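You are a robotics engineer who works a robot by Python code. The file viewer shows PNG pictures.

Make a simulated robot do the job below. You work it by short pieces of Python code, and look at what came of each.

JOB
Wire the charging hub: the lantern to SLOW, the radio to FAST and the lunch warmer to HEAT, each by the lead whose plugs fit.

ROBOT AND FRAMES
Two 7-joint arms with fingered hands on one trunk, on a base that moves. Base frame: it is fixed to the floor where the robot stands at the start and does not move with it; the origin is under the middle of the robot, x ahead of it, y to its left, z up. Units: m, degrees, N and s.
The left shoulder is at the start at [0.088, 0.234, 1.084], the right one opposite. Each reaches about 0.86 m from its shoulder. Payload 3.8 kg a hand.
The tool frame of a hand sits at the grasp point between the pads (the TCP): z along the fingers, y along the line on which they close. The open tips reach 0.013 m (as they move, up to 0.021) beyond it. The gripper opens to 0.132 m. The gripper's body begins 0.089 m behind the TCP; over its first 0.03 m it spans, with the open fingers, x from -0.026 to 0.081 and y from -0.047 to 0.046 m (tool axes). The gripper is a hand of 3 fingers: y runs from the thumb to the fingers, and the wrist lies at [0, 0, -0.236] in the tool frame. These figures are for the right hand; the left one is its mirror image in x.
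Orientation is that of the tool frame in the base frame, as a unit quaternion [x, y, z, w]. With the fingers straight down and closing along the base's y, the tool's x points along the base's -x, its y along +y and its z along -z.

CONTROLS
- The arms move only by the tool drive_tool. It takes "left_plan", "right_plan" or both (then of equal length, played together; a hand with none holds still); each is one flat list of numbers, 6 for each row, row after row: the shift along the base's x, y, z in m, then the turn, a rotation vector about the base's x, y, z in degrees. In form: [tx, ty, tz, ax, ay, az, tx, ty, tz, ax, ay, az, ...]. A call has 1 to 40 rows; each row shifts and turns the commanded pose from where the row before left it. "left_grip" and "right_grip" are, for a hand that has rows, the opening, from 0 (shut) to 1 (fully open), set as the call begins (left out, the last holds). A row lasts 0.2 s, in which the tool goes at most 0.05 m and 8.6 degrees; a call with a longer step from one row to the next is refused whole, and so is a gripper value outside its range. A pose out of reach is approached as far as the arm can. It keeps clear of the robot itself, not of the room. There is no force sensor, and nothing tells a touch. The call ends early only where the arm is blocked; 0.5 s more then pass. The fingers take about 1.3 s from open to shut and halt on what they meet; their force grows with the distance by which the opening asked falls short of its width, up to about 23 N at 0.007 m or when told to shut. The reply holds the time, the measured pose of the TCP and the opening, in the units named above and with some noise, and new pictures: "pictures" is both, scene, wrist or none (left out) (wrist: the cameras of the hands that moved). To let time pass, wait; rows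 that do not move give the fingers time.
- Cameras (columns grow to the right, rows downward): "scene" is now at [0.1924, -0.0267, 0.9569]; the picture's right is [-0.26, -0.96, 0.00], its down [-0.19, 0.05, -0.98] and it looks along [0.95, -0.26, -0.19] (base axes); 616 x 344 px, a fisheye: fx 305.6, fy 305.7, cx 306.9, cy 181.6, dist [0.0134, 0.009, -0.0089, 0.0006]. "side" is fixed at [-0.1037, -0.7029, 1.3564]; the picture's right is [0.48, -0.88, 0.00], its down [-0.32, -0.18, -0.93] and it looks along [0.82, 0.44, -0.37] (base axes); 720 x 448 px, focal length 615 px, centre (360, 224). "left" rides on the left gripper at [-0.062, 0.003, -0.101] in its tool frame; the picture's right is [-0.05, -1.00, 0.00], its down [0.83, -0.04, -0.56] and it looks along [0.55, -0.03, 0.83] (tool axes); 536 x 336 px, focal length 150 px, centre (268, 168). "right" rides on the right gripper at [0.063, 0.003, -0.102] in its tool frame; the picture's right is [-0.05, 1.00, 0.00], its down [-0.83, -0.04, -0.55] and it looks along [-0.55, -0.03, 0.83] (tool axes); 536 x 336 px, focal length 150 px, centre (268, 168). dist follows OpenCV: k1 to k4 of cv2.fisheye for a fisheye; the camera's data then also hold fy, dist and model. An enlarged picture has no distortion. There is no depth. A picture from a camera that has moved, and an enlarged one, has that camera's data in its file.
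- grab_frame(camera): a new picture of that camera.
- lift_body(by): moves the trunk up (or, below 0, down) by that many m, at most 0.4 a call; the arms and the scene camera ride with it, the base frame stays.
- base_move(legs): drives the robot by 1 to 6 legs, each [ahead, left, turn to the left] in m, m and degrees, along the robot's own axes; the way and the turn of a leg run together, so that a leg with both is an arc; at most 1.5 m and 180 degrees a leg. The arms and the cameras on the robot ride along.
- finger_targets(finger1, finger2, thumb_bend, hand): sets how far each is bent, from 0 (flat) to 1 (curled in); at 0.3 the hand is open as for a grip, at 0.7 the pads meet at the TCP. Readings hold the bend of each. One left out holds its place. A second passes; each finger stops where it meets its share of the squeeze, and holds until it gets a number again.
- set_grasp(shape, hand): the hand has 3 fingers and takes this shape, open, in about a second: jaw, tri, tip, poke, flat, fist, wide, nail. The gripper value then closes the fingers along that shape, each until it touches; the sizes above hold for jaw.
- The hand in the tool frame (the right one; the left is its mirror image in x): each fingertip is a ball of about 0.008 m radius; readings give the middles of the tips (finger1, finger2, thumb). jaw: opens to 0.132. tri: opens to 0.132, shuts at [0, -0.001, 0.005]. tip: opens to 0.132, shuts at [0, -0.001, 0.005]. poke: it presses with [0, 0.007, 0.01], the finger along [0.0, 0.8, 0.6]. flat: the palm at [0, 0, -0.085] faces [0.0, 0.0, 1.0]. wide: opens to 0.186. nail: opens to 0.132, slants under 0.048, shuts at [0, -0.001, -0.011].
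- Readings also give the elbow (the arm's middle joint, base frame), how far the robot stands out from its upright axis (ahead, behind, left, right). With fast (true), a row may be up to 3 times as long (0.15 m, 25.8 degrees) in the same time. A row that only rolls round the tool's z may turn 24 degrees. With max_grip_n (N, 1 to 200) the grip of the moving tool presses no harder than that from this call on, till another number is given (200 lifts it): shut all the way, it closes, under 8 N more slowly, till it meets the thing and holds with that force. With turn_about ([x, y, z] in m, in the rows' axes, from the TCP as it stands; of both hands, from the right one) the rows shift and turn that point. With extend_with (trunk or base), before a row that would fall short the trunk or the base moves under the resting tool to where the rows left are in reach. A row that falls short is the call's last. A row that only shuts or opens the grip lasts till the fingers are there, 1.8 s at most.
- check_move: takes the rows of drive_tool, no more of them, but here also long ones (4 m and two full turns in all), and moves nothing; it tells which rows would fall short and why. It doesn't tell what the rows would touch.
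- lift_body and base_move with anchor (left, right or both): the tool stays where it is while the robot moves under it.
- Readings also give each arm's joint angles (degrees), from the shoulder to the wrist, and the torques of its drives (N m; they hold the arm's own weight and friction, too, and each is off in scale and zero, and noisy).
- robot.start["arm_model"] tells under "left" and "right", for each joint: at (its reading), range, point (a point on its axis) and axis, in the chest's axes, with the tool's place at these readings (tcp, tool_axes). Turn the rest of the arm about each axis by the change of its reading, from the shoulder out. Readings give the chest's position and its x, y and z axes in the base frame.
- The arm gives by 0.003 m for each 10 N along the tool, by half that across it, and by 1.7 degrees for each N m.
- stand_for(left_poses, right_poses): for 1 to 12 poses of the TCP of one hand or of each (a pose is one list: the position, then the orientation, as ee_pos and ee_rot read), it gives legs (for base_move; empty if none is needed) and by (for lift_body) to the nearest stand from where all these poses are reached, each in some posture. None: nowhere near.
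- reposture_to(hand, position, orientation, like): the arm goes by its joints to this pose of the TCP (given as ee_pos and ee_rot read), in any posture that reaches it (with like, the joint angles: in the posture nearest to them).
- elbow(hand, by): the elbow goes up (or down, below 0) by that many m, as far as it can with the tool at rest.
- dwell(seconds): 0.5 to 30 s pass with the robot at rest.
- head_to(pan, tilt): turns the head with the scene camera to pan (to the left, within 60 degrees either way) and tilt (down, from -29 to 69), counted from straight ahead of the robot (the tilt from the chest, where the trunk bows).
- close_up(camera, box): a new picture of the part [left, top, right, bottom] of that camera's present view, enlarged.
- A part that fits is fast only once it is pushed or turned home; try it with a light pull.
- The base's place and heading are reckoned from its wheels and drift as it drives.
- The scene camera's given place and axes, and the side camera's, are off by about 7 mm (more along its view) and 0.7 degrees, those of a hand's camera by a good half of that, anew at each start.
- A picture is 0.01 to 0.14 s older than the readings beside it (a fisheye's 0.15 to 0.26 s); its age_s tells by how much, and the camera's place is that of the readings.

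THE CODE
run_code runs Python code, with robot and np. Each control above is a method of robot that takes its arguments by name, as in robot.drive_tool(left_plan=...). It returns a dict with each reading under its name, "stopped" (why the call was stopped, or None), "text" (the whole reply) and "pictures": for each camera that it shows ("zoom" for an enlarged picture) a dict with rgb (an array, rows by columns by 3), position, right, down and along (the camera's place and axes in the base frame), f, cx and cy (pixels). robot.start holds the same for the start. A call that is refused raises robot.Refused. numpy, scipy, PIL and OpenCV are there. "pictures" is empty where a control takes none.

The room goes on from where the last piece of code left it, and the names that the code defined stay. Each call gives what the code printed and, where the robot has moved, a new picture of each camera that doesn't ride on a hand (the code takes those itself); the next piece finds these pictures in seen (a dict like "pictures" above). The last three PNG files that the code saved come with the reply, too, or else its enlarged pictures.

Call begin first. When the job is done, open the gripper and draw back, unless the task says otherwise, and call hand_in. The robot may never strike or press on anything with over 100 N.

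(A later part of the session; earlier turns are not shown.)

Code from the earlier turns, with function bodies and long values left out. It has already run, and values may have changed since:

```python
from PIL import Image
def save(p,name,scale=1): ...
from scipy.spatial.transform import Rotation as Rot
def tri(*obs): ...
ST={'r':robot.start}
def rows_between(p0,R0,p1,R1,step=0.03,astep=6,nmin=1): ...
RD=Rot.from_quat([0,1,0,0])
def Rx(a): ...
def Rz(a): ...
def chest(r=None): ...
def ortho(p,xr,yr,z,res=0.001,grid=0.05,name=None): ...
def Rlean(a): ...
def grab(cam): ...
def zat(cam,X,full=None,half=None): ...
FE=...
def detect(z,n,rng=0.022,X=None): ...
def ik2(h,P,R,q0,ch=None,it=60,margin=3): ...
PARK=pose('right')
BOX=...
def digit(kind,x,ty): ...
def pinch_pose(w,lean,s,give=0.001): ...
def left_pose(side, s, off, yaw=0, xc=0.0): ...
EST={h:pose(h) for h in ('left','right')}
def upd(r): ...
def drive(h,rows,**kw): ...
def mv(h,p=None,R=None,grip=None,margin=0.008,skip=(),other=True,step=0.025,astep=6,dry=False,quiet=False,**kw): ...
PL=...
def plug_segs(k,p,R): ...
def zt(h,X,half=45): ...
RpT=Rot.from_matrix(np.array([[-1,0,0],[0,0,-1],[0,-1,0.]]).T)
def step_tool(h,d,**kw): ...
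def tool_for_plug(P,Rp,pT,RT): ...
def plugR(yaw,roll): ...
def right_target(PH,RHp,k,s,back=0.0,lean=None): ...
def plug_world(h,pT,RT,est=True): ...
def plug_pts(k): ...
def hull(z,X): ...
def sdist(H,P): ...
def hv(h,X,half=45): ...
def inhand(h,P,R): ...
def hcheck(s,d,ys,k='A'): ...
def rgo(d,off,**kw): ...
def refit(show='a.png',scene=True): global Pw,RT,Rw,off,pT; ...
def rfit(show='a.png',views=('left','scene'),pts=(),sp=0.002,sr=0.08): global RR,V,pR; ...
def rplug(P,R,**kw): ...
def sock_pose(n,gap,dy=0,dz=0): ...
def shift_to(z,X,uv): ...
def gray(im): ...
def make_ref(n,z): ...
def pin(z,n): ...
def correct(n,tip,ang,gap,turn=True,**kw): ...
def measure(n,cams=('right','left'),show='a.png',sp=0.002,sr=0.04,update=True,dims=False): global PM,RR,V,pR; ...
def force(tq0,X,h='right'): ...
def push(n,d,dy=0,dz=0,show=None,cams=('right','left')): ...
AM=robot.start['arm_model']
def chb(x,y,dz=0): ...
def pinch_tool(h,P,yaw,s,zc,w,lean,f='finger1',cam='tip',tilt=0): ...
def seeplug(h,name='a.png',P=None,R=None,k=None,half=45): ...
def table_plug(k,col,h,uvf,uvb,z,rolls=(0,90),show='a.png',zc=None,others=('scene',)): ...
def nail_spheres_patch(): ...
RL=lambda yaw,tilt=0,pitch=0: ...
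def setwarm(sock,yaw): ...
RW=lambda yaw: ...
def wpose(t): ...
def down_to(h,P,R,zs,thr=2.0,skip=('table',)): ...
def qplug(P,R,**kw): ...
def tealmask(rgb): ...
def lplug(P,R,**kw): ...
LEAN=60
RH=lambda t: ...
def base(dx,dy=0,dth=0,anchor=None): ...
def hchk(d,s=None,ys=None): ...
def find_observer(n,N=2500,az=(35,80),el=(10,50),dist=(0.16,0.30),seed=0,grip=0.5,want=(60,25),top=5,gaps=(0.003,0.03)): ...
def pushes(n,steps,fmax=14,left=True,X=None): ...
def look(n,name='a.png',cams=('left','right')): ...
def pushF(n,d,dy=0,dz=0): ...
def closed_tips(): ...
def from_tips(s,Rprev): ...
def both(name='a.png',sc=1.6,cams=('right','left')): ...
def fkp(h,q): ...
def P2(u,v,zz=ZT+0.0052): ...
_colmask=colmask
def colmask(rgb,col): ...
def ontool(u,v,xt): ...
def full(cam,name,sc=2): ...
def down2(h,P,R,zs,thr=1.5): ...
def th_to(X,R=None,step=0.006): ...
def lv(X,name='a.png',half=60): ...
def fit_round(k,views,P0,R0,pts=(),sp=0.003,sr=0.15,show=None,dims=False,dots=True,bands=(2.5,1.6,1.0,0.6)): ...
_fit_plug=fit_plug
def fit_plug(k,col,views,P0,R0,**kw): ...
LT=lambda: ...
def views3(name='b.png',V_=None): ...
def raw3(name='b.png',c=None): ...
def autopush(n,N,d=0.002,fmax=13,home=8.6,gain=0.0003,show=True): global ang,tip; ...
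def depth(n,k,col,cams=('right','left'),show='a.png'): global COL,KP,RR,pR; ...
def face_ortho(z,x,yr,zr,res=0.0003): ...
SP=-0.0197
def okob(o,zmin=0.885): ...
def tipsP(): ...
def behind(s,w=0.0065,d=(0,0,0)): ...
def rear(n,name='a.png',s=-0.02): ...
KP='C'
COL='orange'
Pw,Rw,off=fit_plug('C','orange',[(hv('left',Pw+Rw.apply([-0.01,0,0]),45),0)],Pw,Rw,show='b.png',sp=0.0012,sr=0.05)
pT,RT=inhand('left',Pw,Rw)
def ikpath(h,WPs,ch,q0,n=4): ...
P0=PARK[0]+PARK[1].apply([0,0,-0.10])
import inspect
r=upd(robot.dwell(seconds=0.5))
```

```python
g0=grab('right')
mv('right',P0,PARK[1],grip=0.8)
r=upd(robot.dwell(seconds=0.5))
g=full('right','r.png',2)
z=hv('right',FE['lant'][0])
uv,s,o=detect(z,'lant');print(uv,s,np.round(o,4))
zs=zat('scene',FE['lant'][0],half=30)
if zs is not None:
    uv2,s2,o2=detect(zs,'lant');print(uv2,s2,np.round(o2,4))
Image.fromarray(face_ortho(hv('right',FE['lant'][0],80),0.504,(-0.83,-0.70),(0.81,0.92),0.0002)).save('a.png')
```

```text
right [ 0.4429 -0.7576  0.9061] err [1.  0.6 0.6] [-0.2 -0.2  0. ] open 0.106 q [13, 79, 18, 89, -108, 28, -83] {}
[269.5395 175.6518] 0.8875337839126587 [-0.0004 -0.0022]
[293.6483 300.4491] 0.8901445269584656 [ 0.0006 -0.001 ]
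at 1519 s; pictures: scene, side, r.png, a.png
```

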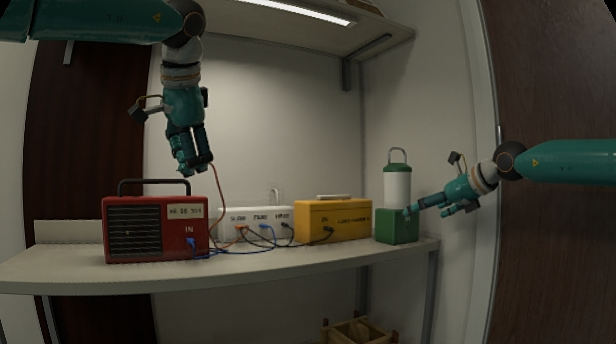

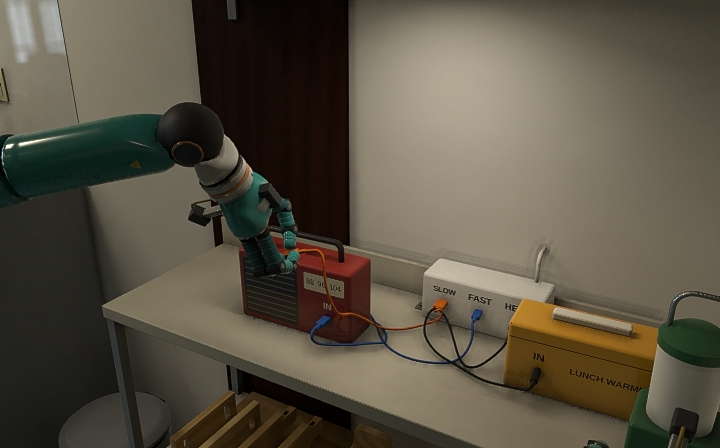

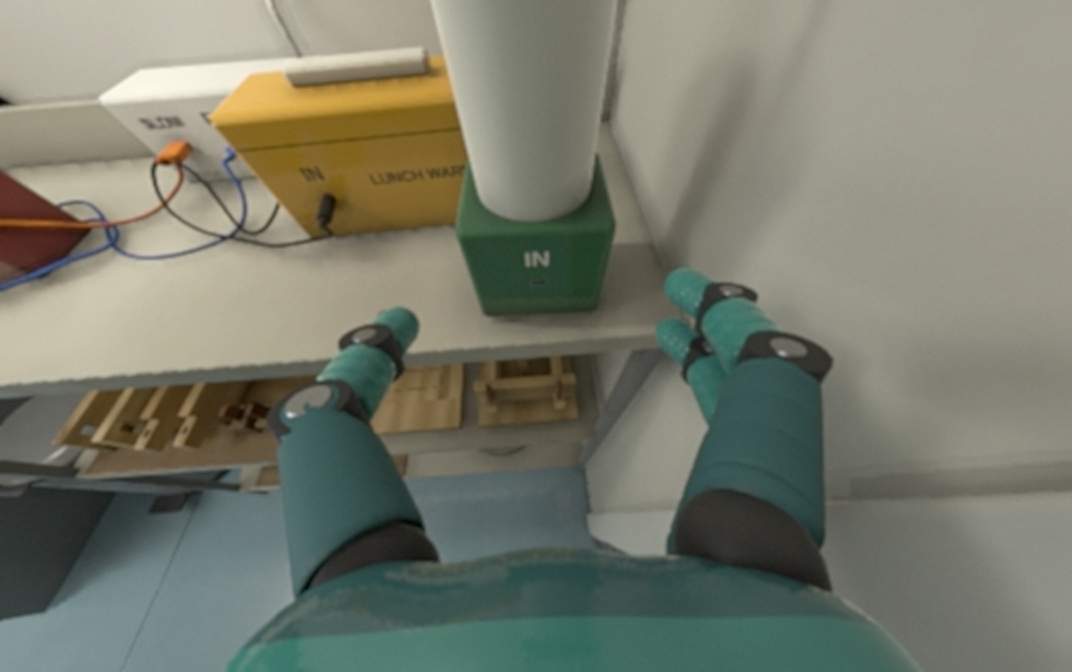

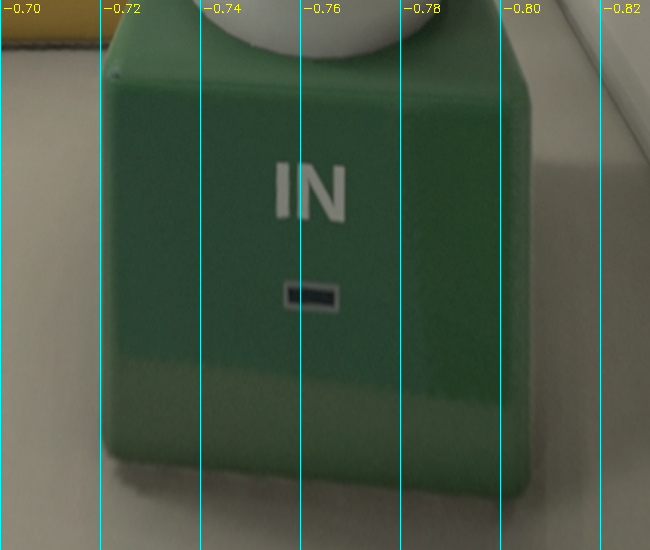

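```python
Rp=PARK[1];Pp=PARK[0]+np.array([-0.002,0,0.001])
for yawF in (0,5):
  Rf=Rz(yawF)*Rlean(64)
  WPs=[(P0,Rp),(Pp,Rp),(Pp+[0,0,0.03],Rp),((0.51,-0.70,0.893),Rp),((0.51,-0.60,0.893),Rz(0)*Rlean(64)),((0.53,-0.52,0.893),Rf),((0.552,-0.445,0.893),Rf),((0.552,-0.445,0.862),Rf),((0.46,-0.45,0.905),Rf)]
  ikpath('right',WPs,chest(),ST['r']['right_joint angles']);print()
print(AM['right']['range'])
```

```text
[ 0.53  -0.764  0.863] [  43.   72.   -4.   67. -103.   28. -100.] err 0.1 elbow [ 0.03 -0.68  0.97]
    [ 0.53  -0.764  0.893] [  43.   75.   -4.   68. -103.   31.  -97.] err 0.1 elbow [ 0.03 -0.68  0.98]
    [ 0.51  -0.7    0.893] [  35.   75.   -0.   86. -124.   33.  -70.] err 0.1 elbow [-0.   -0.69  0.98]
    [ 0.51  -0.6    0.893] [  38.   69.   -2.   99. -139.   43.  -59.] err 0.0 elbow [ 0.01 -0.68  0.95]
    [ 0.53  -0.52   0.893] [  48.   60.   -9.  103. -151.   53.  -53.] err 0.0 elbow [ 0.06 -0.64  0.92]
    [ 0.552 -0.445  0.893] [  57.   51.  -16.  102. -160.   60.  -50.] err 0.0 elbow [ 0.1 -0.6  0.9]
    [ 0.552 -0.445  0.862] [  55.   50.  -17.  100. -163.   57.  -49.] err 0.0 elbow [ 0.09 -0.59  0.88]
    [ 0.46  -0.45   0.905] [  44.   57.   -9.  123. -160.   69.  -44.] err 0.0 elbow [ 0.04 -0.64  0.9 ]

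    [ 0.53  -0.764  0.863] [  43.   72.   -4.   67. -103.   28. -100.] err 0.1 elbow [ 0.03 -0.68  0.97]
    [ 0.53  -0.764  0.893] [  43.   75.   -4.   68. -103.   31.  -97.] err 0.1 elbow [ 0.03 -0.68  0.98]
    [ 0.51  -0.7    0.893] [  35.   75.   -0.   86. -124.   33.  -70.] err 0.1 elbow [-0.   -0.69  0.98]
    [ 0.51  -0.6    0.893] [  38.   69.   -2.   99. -139.   43.  -59.] err 0.0 elbow [ 0.01 -0.68  0.95]
    [ 0.53  -0.52   0.893] [  47.   63.   -9.  101. -143.   47.  -59.] err 0.0 elbow [ 0.05 -0.65  0.93]
    [ 0.552 -0.445  0.893] [  56.   54.  -15.  101. -153.   55.  -54.] err 0.0 elbow [ 0.09 -0.61  0.91]
    [ 0.552 -0.445  0.862] [  54.   52.  -16.  100. -156.   52.  -54.] err 0.0 elbow [ 0.09 -0.6   0.89]
    [ 0.46  -0.45   0.905] [  42.   60.   -7.  122. -154.   62.  -47.] err 0.0 elbow [ 0.03 -0.65  0.91]

[[-66.0, 170.0], [-23.0, 147.0], [-147.0, 147.0], [2.0, 144.0], [-164.0, 164.0], [-115.0, 115.0], [-172.0, 172.0]]
at 1519 s; pictures: none, as the robot has not moved
```

```python
Rp=Rz(-5)*Rlean(64);Pp=np.array([0.530,-0.7645,0.8625])
mv('right',Pp-Rp.apply([0,0,0.045]),Rp,grip=0.85,skip=('lbase','ltop'),step=0.015)
mv('right',Pp,Rp,skip=('lbase','ltop'),step=0.01)
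r=upd(robot.dwell(seconds=0.5));print(r['right_ee_pos'],r['right_joint torques'])
g=full('right','r.png',2)
```

```text
right [ 0.4892 -0.7612  0.8809] err [-0.5 -0.2 -1.3] [ 0.  -0.2  0.2] open 0.1119 q [30, 76, 4, 79, -110, 28, -86] {}
right [ 0.5306 -0.7635  0.862 ] err [ 0.6  1.  -0.5] [ 0.3 -0.1 -0.2] open 0.1119 q [43, 72, -4, 68, -107, 29, -95] {'table': (21, 'f2', 1.0)}
[0.5305, -0.7636, 0.8622] [9.57, 15.46, 5.71, 2.74, 0.06, -0.81, 0.07]
at 1522 s; pictures: scene, side, r.png
```

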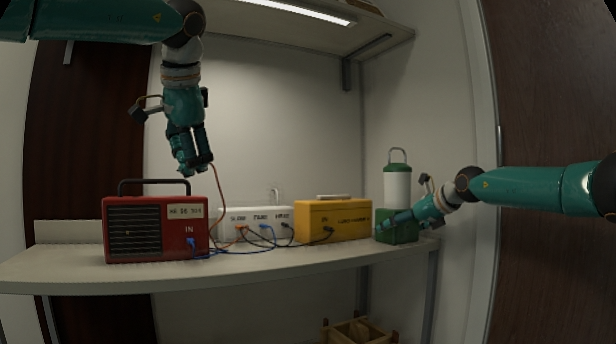

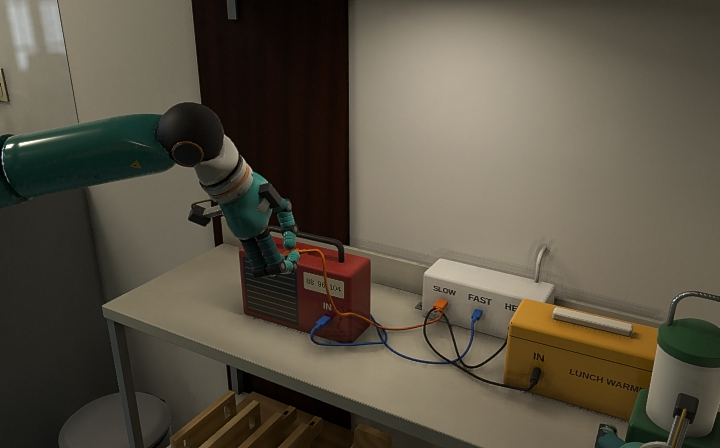

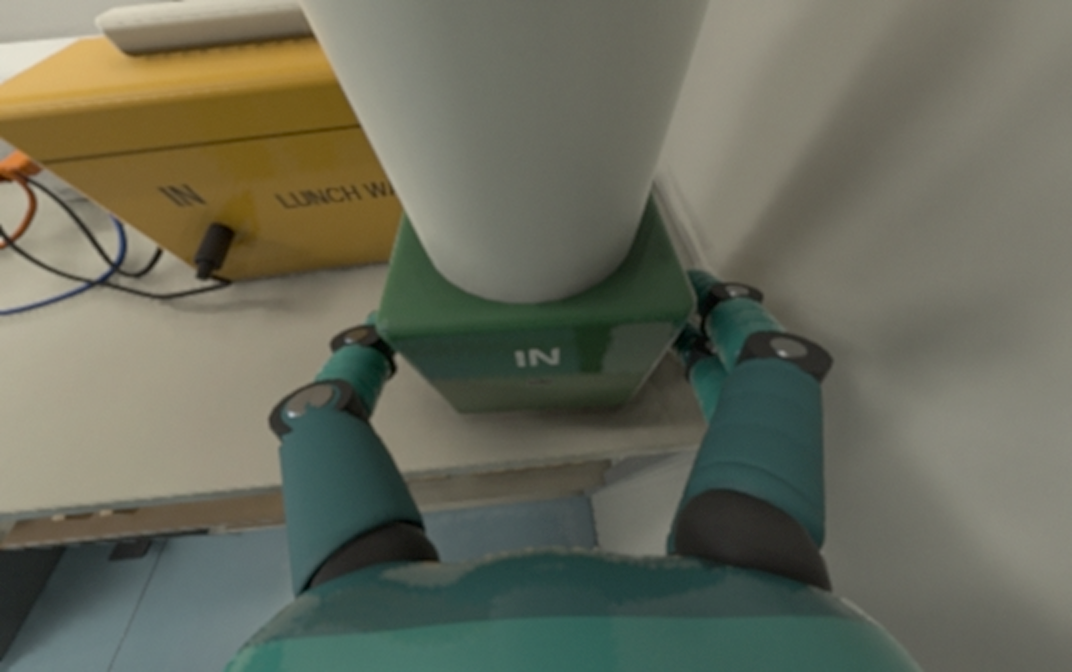

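```python
print(ST['r']['right_fingertips'])
r=drive('right',[[0]*6]*2,right_grip=0.74,max_grip_n=200);print(r['right_opening'],r['right_fingertips'])
r=drive('right',[[0]*6]*5,right_grip=0.55);r=upd(robot.dwell(seconds=0.5));print(r['right_opening'],r['right_fingertips'],r['right_joint torques'])
for dz in (0.004,0.004,0.004):
    drive('right',[[0,0,dz,0,0,0]]);r=upd(robot.dwell(seconds=0.5));print(r['right_ee_pos'],r['right_opening'],r['right_joint torques'])
g=full('right','r.png',2)
z=zat('scene',(0.53,-0.765,0.92),half=70);save(z,'a.png') if False else Image.fromarray(z['rgb']).save('a.png')
```

```text
[[0.0118, 0.0633, 0.0051], [-0.0121, 0.0629, 0.0051], [0.0004, -0.0657, 0.0042]]
0.0974 [[0.0119, 0.0558, 0.0058], [-0.0115, 0.0567, 0.0066], [0.0002, -0.0582, 0.0033]]
0.0836 [[0.013, 0.0496, 0.0063], [-0.0118, 0.0502, 0.0058], [-0.0005, -0.0507, 0.0042]] [9.48, 16.09, 6.21, 1.47, -0.22, -0.91, 0.07]
[0.5303, -0.7635, 0.8625] 0.0834 [11.91, 18.05, 8.29, 1.92, -0.29, -1.77, 0.01]
[0.5303, -0.7654, 0.8672] 0.0834 [16.27, 20.23, 10.79, 5.04, 0.23, -3.13, 0.05]
[0.5292, -0.7644, 0.8737] 0.0834 [16.54, 19.95, 10.81, 4.61, 0.12, -3.23, 0.07]
at 1529 s; pictures: scene, side, r.png, a.png
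```

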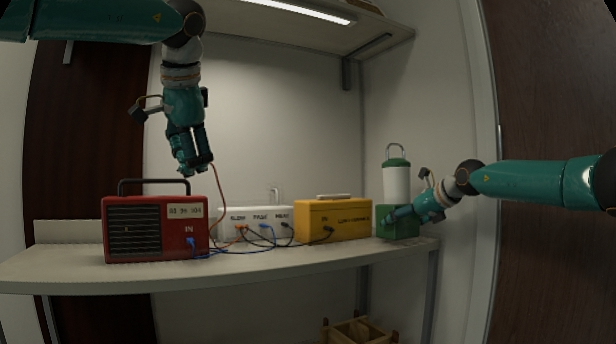

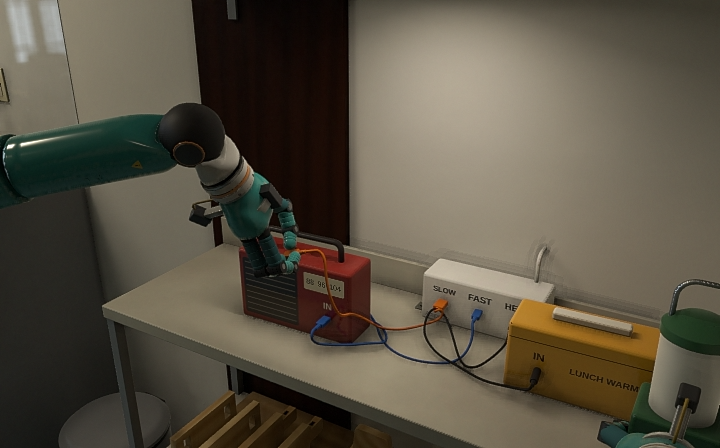

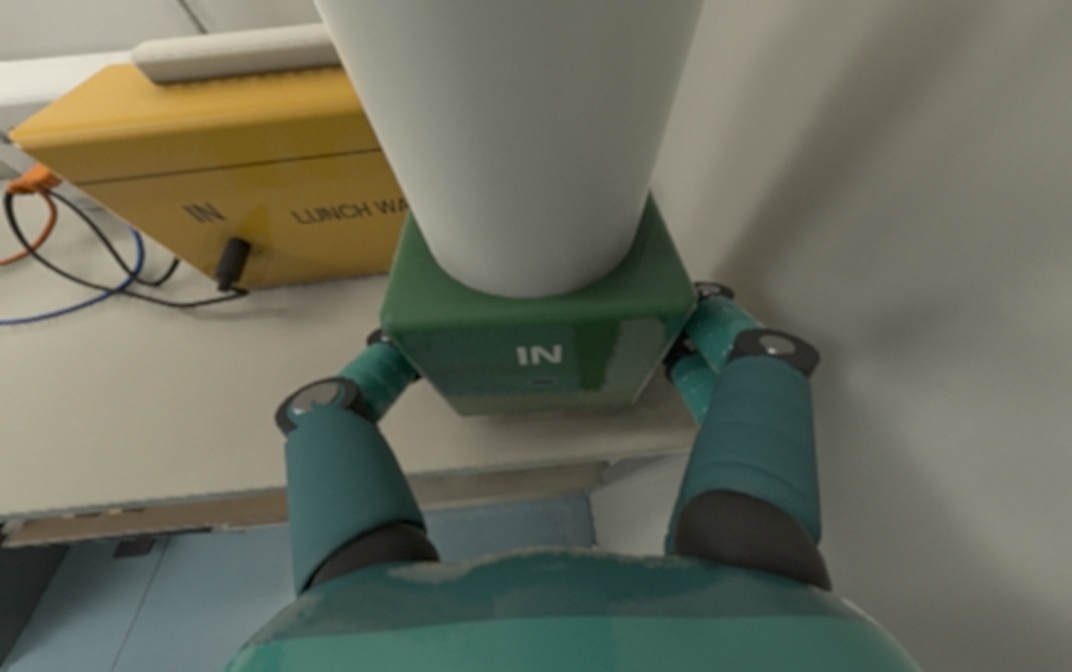

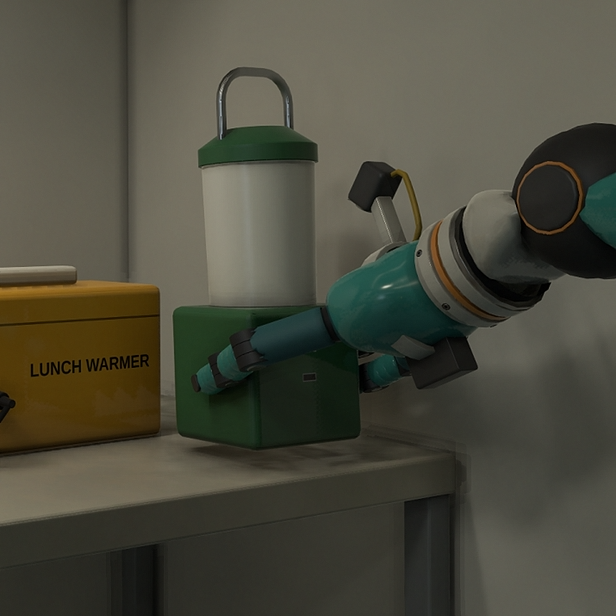

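```python
sk=('lbase','ltop')
mv('right',(0.524,-0.755,0.885),Rp,skip=sk,step=0.008)
mv('right',(0.513,-0.70,0.885),Rz(-3)*Rlean(64.5),skip=sk,step=0.012,astep=2)
mv('right',(0.513,-0.60,0.885),Rz(0)*Rlean(65),skip=sk,step=0.014,astep=2)
mv('right',(0.525,-0.52,0.885),Rz(3)*Rlean(65),skip=sk,step=0.014,astep=2)
r=upd(robot.dwell(seconds=0.5));print(r['right_opening'],r['right_joint torques'],r['left_opening'])
g=full('right','r.png',2)
z=zat('scene',(0.53,-0.5,0.92),half=80);Image.fromarray(z['rgb']).save('a.png')
```

```text
right [ 0.5249 -0.7544  0.8852] err [0.9 0.6 0.2] [ 0.1 -0.3 -0.1] open 0.0834 q [40, 74, -2, 73, -112, 30, -87] {}
right [ 0.5131 -0.7013  0.8857] err [ 0.1 -1.3  0.7] [ 0.1 -0.1  0.1] open 0.0834 q [35, 74, 0, 86, -124, 32, -73] {}
right [ 0.5146 -0.5985  0.884 ] err [ 1.6  1.5 -1. ] [ 0.1 -0.3 -0.2] open 0.0834 q [38, 66, -1, 99, -141, 42, -61] {}
right [ 0.5254 -0.5193  0.8866] err [0.4 0.7 1.6] [-0.  0. -0.] open 0.0834 q [45, 59, -6, 103, -149, 50, -58] {}
0.0834 [17.53, 13.56, 10.51, 6.44, -1.22, -2.8, 0.06] 0.0065
at 1536 s; pictures: scene, side, r.png, a.png
```

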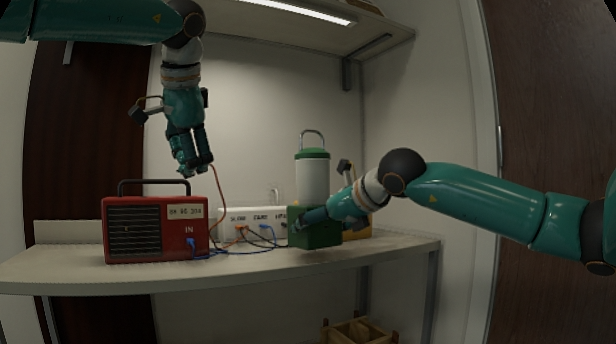

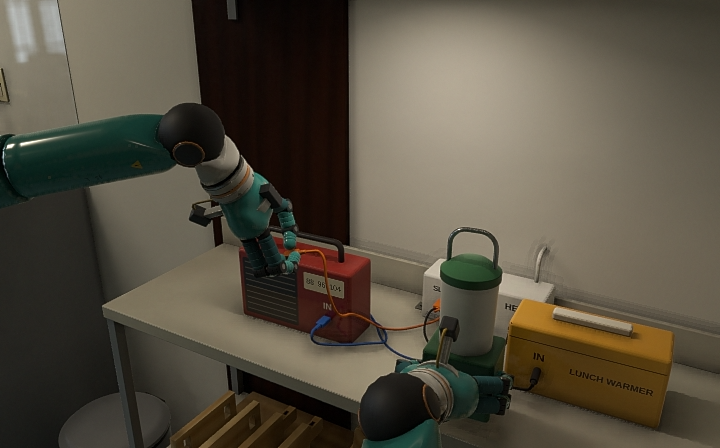

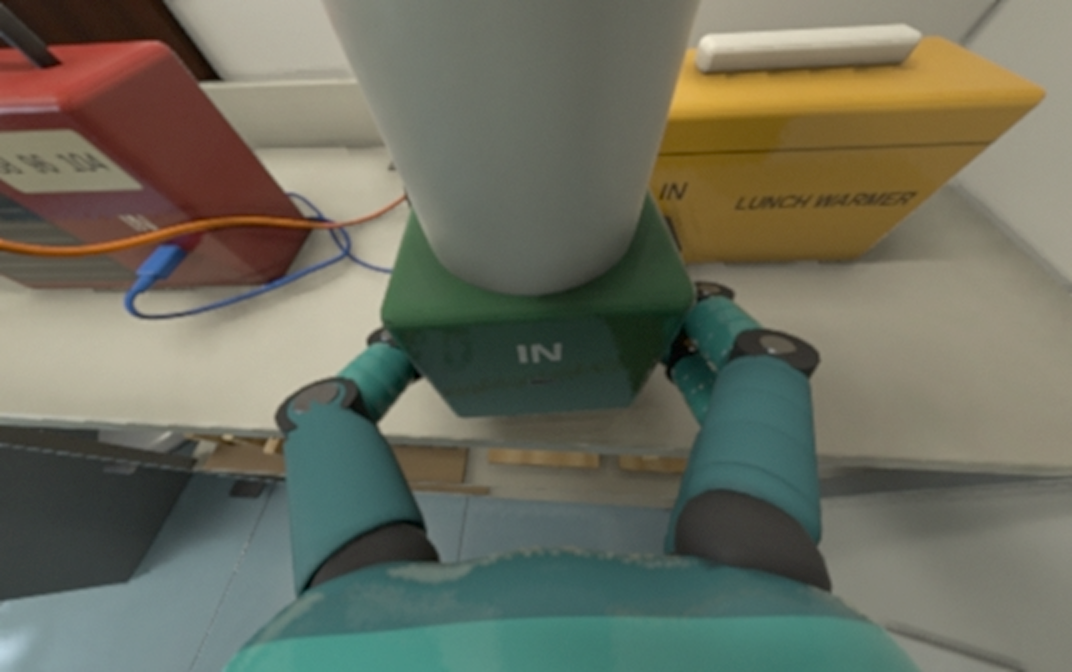

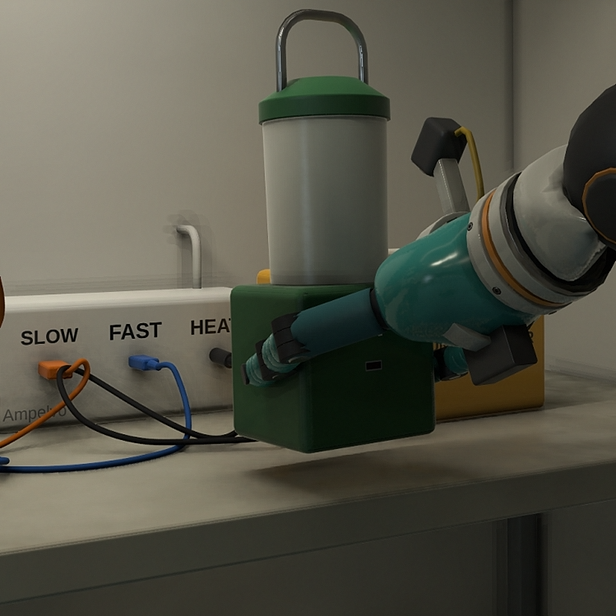

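```python
Rf=Rz(3)*Rlean(65)
mv('right',(0.548,-0.445,0.882),Rf,skip=sk,step=0.016,astep=2)
drive('right',rows_between(*EST['right'],np.array([0.548,-0.445,0.868]),Rf,0.007,3))
for z_ in (0.865,0.862,0.860,0.858,0.856):
    p,_=EST['right'];drive('right',[[0,0,z_-p[2],0,0,0]]);r=upd(robot.dwell(seconds=0.5))
    print(z_,r['right_ee_pos'],r['right_joint torques'],r['left_opening'])
    if r['right_joint torques'][5]>-1.1: break
print(r['left_fingertips'],r['left_bend'])
Pw,Rw=plug_world('left',pT,RT) if False else (EST['left'][0]+EST['left'][1].apply(pT),EST['left'][1]*RT)
ims=[hv('left',Pw+Rw.apply([-0.012,0,0]))['rgb'],zat('side',Pw,half=40)['rgb']]
Image.fromarray((255*(ims[0]/255.)**0.7).astype(np.uint8)).save('a.png');Image.fromarray(ims[1]).save('b.png')
z=zat('scene',(0.55,-0.44,0.92),half=80);Image.fromarray(z['rgb']).save('c.png')
```

```text
right [ 0.5487 -0.4445  0.8835] err [0.7 0.5 1.5] [-0.   0.  -0.2] open 0.0834 q [54, 50, -13, 103, -159, 57, -54] {}
0.865 [0.5477, -0.4448, 0.8652] [20.27, 10.2, 9.31, 7.87, -1.46, -2.61, 0.06] 0.0065
0.862 [0.5474, -0.4445, 0.8637] [18.09, 9.56, 8.07, 7.09, -1.16, -2.22, 0.03] 0.0066
0.86 [0.5472, -0.4453, 0.8613] [15.75, 9.44, 6.7, 5.17, -0.81, -1.18, 0.01] 0.0066
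0.858 [0.5471, -0.4453, 0.861] [11.47, 8.77, 4.41, 3.71, -0.22, -0.06, 0.0] 0.0066
[[-0.0122, 0.0106, -0.0114], [0.0121, 0.0109, -0.0107], [-0.0004, -0.0144, -0.0118]] [0.74, 0.73, 0.57]
at 1542 s; pictures: scene, side, a.png, b.png, c.png
```

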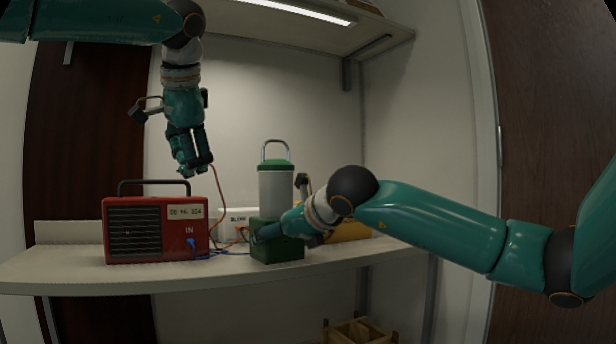

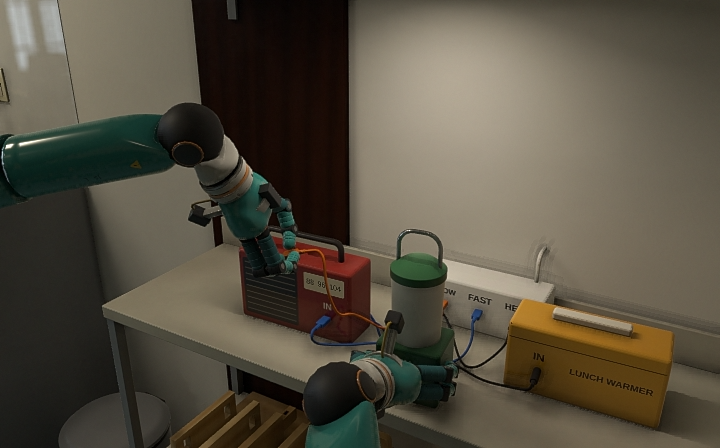

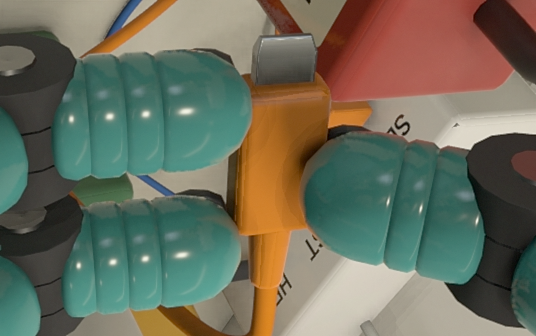

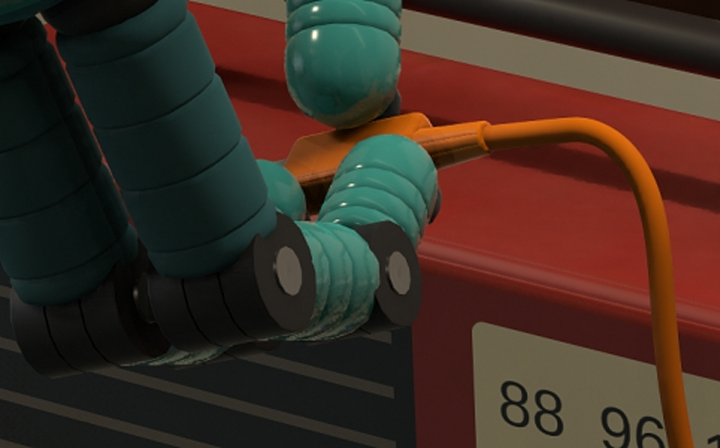

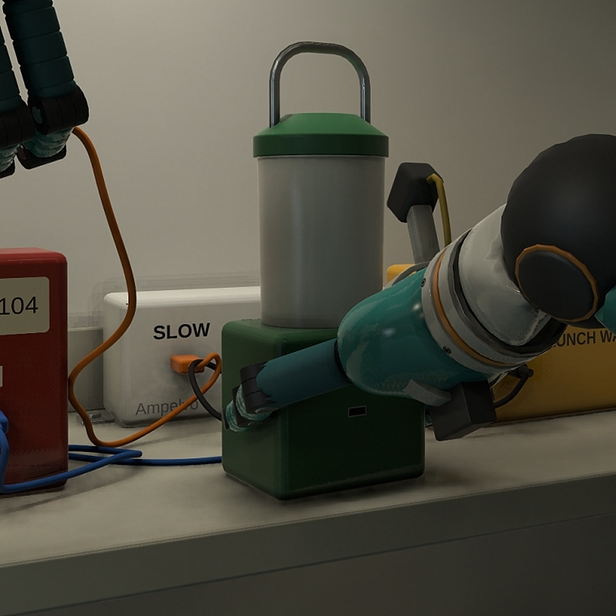

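```python
drive('right',[[0,0,0.0015,0,0,0]])
r=drive('right',[[0]*6]*3,right_grip=0.82);print(r['right_opening'],r['right_joint torques'])
p,R=EST['right']
BOX['lbase']=((0.557,-0.4445),(0.037,0.046),3,(0.821,0.903));BOX['ltop']=((0.557,-0.4445),(0.036,0.036),3,(0.821,1.06))
mv('right',p-R.apply([0,0,0.05]),R,skip=sk,step=0.012)
r=upd(robot.dwell(seconds=0.3+0.2))
FE['lant']=[np.array([0.5215,-0.4465,0.8615]),3]
obs=[]
z=hv('right',FE['lant'][0]);uv,s,o=detect(z,'lant');print(uv,s,np.round(o,4));obs.append((z,*uv))
mv('right',p-R.apply([0,0,0.11])+[0,-0.03,0],Rz(8)*Rlean(62),skip=sk,step=0.02)
r=upd(robot.dwell(seconds=0.5))
z=hv('right',FE['lant'][0]);uv,s,o=detect(z,'lant');print(uv,s,np.round(o,4));obs.append((z,*uv))
zs=zat('scene',FE['lant'][0],half=30);uv,s,o=detect(zs,'lant');print(uv,s,np.round(o,4))
print(tri(*obs),tri(*obs,(zs,*uv)))
g=grab('right');ortho(g,(0.47,0.70),(-0.62,-0.28),0.8215,0.0004,0.02,'a.png')
g=full('right','r.png',2);print(r['left_opening'])
```

```text
0.1087 [12.53, 9.01, 5.24, 4.14, -0.3, -0.72, 0.03]
right [ 0.5016 -0.4482  0.8808] err [-0.4 -0.8 -0.7] [-0.1 -0.   0.2] open 0.1087 q [46, 52, -10, 113, -160, 59, -51] {'table': (19, 'f2', 0.0)}
[260.2993 165.6711] 0.8595672845840454 [-0.0009  0.0012]
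right [ 0.4464 -0.4794  0.9048] err [-1.2  0.9 -1.8] [-0.1 -0.   0.2] open 0.1087 q [36, 64, 0, 121, -144, 57, -54] {}
[268.0845 161.7231] 0.9080983996391296 [0.0007 0.0022]
[312.6525 306.1442] 0.8677942156791687 [ 0.0013 -0.0005]
(array([ 0.5244, -0.4458,  0.8596]), array([0.0007, 0.0007])) (array([ 0.5222, -0.4467,  0.8616]), array([0.0012, 0.0009, 0.0014]))
0.0066
at 1548 s; pictures: scene, side, a.png, r.png
```

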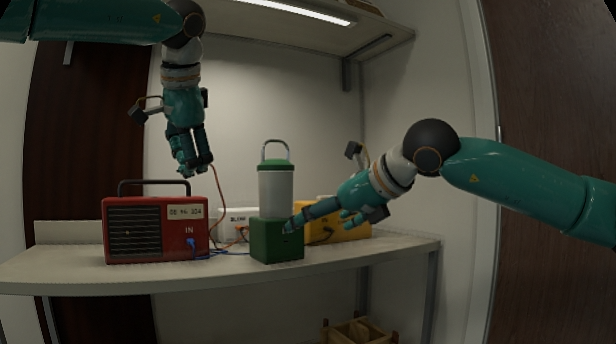

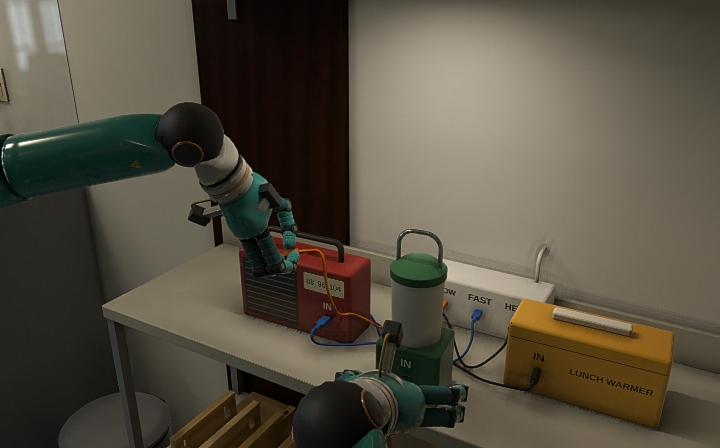

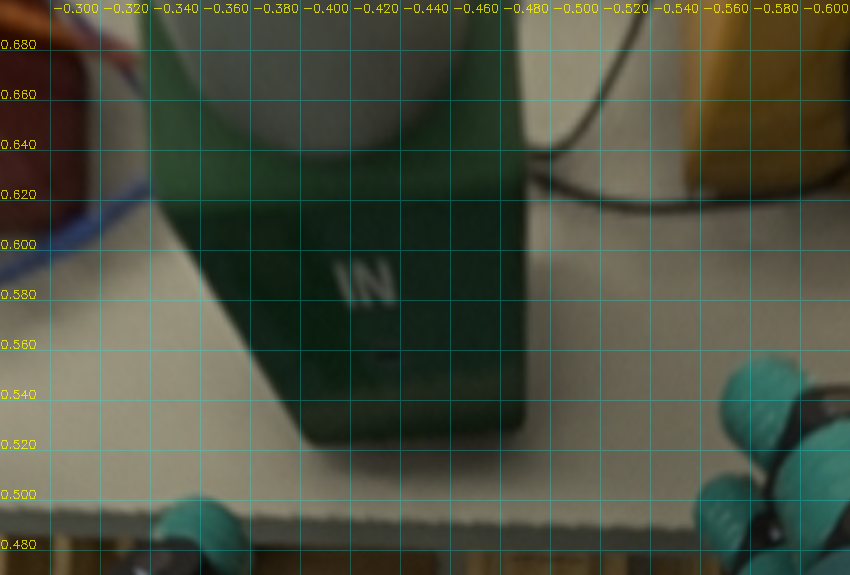

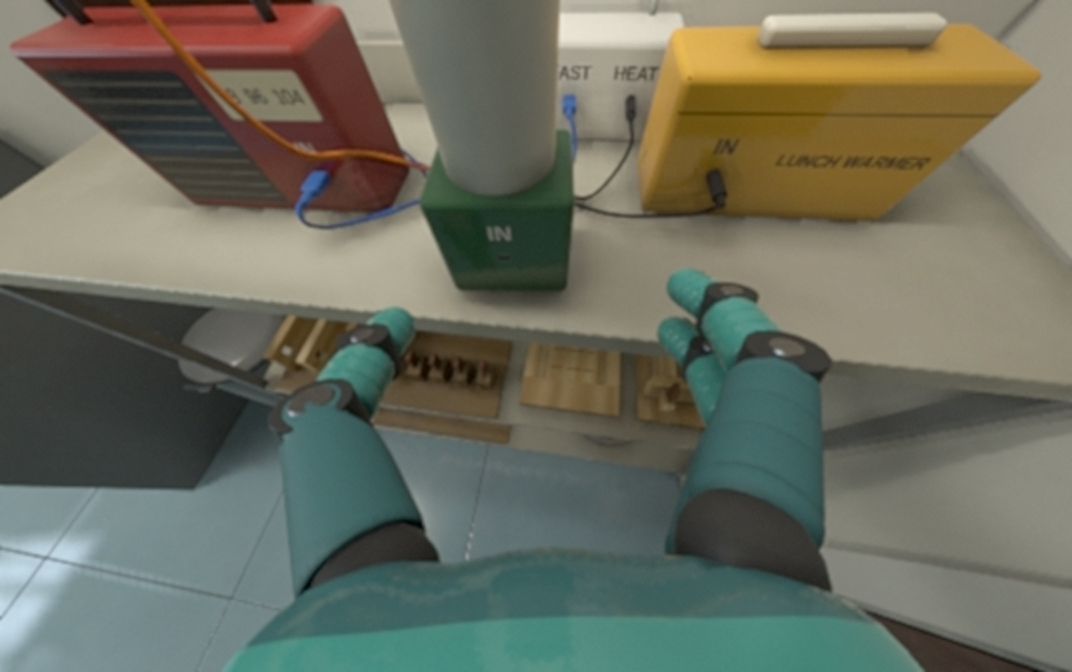

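```python
FE['lant']=[np.array([0.5228,-0.4464,0.8613]),4]
cc=FE['lant'][0]+Rz(4).apply([0.036,0,0])
BOX['lbase']=((cc[0],cc[1]),(0.037,0.046),4,(0.821,0.903));BOX['ltop']=((cc[0],cc[1]),(0.036,0.036),4,(0.821,1.06))
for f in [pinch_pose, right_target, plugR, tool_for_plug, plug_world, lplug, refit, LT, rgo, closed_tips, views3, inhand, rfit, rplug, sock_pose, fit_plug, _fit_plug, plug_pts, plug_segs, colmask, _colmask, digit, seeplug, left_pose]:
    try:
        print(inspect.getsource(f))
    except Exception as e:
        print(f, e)
print(PL);print(KP,COL,SP,LEAN,pT,RT.as_rotvec(degrees=True),RpT.as_rotvec(degrees=True),RD.as_rotvec(degrees=True),off)
```

```text
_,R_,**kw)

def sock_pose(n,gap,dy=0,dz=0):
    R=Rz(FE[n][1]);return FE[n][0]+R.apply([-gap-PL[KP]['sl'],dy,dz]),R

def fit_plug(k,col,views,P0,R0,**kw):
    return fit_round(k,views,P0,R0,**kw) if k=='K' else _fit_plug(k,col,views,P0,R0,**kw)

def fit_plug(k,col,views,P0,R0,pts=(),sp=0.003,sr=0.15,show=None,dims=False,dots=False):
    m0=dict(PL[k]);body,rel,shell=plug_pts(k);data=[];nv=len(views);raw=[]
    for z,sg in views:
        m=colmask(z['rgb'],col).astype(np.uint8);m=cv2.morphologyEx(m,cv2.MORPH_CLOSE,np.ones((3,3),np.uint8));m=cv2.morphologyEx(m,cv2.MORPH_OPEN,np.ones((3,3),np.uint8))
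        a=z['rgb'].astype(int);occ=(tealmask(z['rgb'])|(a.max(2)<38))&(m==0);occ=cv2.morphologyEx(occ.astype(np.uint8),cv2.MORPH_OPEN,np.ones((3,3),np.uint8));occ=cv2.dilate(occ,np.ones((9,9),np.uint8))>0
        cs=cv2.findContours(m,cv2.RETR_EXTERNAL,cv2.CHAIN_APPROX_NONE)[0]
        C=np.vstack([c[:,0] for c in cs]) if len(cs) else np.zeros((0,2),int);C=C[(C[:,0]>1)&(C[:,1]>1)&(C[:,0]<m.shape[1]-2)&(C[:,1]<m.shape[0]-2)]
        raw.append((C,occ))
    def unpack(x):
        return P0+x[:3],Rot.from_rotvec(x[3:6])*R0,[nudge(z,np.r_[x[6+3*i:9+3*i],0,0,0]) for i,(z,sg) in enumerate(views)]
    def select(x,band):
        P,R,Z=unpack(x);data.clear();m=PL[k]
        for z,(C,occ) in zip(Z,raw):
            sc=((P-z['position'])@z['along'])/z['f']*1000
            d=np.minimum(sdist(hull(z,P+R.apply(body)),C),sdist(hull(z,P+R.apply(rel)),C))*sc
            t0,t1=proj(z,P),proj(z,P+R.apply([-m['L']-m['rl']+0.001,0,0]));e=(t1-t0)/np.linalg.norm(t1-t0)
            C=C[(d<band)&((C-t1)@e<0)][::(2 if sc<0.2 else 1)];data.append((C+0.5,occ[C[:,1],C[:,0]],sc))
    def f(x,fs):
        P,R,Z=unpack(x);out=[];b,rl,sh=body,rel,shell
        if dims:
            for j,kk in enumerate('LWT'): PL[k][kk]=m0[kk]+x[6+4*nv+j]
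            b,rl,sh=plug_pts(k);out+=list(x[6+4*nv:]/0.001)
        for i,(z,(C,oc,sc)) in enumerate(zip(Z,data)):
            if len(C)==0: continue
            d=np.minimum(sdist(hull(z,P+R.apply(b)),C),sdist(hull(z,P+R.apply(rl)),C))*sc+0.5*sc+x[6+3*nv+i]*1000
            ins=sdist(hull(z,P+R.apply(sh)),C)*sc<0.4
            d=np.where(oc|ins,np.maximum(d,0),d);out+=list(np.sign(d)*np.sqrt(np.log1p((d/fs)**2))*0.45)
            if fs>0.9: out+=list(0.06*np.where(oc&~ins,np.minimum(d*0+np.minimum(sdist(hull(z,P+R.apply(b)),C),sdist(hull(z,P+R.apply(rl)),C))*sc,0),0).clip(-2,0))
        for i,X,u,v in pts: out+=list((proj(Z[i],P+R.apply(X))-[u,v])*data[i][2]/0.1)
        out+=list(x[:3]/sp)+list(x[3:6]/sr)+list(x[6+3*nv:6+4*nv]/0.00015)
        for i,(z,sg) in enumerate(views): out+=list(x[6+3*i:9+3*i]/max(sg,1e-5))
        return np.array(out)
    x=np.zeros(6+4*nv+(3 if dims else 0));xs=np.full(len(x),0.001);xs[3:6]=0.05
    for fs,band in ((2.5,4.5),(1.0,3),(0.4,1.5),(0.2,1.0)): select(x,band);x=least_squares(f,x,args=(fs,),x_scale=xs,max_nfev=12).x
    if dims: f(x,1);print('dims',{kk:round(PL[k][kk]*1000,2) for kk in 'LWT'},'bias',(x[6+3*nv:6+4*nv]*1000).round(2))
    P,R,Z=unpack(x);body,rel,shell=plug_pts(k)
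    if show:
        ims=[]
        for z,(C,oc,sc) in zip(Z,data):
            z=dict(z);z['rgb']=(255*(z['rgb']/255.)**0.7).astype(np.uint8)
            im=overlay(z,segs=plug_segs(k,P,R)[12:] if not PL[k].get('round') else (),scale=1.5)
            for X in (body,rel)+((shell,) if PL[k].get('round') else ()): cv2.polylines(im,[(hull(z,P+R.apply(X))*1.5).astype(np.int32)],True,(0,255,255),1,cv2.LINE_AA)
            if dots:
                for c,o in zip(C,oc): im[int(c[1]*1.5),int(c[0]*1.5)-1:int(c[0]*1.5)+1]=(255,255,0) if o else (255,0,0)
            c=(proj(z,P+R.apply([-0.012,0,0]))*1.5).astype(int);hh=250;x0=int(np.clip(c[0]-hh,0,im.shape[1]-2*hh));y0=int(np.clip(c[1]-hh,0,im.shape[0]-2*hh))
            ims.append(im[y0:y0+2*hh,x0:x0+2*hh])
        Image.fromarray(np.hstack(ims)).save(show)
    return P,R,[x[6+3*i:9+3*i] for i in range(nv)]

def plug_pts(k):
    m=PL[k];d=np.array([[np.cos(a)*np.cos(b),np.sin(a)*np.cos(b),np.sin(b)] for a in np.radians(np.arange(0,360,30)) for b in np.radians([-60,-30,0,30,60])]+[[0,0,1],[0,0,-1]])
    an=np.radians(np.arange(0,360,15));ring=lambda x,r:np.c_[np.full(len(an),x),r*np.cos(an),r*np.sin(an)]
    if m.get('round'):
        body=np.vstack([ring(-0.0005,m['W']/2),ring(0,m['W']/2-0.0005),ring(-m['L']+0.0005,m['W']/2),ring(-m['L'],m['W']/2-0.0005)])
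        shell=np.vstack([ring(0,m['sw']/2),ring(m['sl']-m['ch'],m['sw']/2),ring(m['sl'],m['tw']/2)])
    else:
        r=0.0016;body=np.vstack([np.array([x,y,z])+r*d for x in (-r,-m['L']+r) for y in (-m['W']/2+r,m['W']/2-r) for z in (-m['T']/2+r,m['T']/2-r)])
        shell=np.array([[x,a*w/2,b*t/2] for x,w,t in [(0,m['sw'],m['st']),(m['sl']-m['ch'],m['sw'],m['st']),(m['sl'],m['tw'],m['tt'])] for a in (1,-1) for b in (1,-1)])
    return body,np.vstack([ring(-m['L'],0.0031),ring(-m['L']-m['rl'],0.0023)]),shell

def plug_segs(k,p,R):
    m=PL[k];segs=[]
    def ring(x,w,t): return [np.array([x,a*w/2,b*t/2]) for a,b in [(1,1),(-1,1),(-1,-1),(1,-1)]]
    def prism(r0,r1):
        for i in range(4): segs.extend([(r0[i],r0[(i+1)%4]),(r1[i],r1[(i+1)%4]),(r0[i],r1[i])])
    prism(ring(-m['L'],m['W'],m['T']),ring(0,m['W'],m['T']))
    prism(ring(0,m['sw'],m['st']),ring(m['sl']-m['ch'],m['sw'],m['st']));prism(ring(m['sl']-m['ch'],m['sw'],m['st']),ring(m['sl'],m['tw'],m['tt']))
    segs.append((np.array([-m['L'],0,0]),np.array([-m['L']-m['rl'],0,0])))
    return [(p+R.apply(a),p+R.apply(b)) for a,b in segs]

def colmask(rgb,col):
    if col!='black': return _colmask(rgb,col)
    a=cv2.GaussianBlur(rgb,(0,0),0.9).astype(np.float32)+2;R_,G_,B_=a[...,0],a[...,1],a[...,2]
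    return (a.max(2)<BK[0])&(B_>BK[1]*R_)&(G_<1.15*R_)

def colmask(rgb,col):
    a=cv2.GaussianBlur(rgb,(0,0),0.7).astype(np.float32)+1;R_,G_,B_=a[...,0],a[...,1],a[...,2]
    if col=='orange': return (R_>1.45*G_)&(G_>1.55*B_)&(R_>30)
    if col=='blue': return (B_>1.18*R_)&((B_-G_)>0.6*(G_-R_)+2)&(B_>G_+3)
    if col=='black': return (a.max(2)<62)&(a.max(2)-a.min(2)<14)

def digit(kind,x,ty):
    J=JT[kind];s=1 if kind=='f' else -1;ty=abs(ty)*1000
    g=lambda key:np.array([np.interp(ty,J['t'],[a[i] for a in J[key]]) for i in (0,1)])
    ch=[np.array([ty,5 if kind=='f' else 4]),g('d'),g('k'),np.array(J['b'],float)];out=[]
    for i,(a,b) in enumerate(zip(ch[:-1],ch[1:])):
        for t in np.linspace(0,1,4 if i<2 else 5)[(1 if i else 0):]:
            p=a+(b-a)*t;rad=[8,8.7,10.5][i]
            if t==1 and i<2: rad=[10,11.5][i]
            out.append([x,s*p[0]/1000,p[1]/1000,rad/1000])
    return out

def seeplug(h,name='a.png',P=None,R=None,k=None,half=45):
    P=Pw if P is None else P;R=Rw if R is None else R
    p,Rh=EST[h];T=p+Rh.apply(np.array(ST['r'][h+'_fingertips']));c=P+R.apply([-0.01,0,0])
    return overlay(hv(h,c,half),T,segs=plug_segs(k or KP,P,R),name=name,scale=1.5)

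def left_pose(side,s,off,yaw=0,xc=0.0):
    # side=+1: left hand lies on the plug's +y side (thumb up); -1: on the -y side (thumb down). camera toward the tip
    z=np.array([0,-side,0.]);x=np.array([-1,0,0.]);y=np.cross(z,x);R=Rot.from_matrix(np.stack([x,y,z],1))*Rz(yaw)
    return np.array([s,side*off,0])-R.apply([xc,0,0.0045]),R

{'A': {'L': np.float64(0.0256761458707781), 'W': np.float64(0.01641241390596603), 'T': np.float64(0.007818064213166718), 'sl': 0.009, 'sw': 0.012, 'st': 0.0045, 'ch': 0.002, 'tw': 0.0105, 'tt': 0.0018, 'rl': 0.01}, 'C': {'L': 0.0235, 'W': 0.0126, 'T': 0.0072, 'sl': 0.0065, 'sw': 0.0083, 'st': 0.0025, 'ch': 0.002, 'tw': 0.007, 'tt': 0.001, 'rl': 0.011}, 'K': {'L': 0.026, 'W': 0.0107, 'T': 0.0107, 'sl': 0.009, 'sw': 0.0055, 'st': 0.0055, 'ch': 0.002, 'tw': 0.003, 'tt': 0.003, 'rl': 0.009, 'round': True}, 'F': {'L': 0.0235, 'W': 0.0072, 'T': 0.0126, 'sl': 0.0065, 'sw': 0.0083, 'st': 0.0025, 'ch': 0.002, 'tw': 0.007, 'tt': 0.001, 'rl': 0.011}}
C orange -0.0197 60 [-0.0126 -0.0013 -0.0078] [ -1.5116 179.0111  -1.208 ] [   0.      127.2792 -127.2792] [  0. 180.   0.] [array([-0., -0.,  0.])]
at 1548 s; pictures: none, as the robot has not moved
```

```python
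PL['F'].update(sw=0.0025,st=0.0083,tw=0.001,tt=0.007)
RT_C=RT;RT=RT_C*Rx(90);print((RpT.inv()*RT).as_rotvec(degrees=True))
KP='F';SP=-0.0175
Pw,Rw=plug_world('left',pT,RT);c=Pw+Rw.apply([-0.012,0,0])
V=[(hv('left',c),0),(zat('scene',c,half=26),0.0015),(zat('side',c,half=30),0.004)]
Pw,Rw,off=fit_plug(KP,COL,V,Pw,Rw,show='a.png',sp=0.002,sr=0.25)
p_,R_=inhand('left',Pw,Rw);print((p_*1000).round(1),(RpT.inv()*R_).as_rotvec(degrees=True).round(1),(np.array(off)*1000).round(1))
pT,RT=p_,R_;print((LT()*1000).round(1))
PH=np.array([0.50,-0.32,0.97]);RHp=plugR(35,15)
P_,R_=tool_for_plug(PH,RHp,pT,RT);print(P_,R_.as_matrix().round(2),EST['left'][1].as_matrix().round(2))
mv('left',P_,R_,dry=True)
ikpath('left',[EST['left'],(P_,R_)],chest(),ST['r']['left_joint angles'])
```

```text
[ 0.7733 -0.9676  0.9784]
[-15.9  -3.9  -9.6] [-1.6 -4.1  6.2] [[-0.  -0.  -0. ]
 [ 0.  -0.   0. ]
 [ 1.5 -5.  -4.1]]
[[ -4.5   2.7 -14.2]
 [-28.7   4.6 -12.7]
 [-14.4   3.6  11.6]]
[ 0.4898 -0.3353  0.9651] [[-0.86 -0.22  0.46]
 [-0.5   0.2  -0.84]
 [ 0.1  -0.95 -0.28]] [[ 0.2  -0.81  0.55]
 [-0.93 -0.34 -0.16]
 [ 0.32 -0.47 -0.82]]
NOT MOVED left {} every row is in reach
    [ 0.49  -0.335  0.965] [ 112.   37.  -83.   81. -127.    9.   46.] err 0.0 elbow [0.24 0.12 1.08]
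at 1548 s; pictures: scene, side, a.png
```

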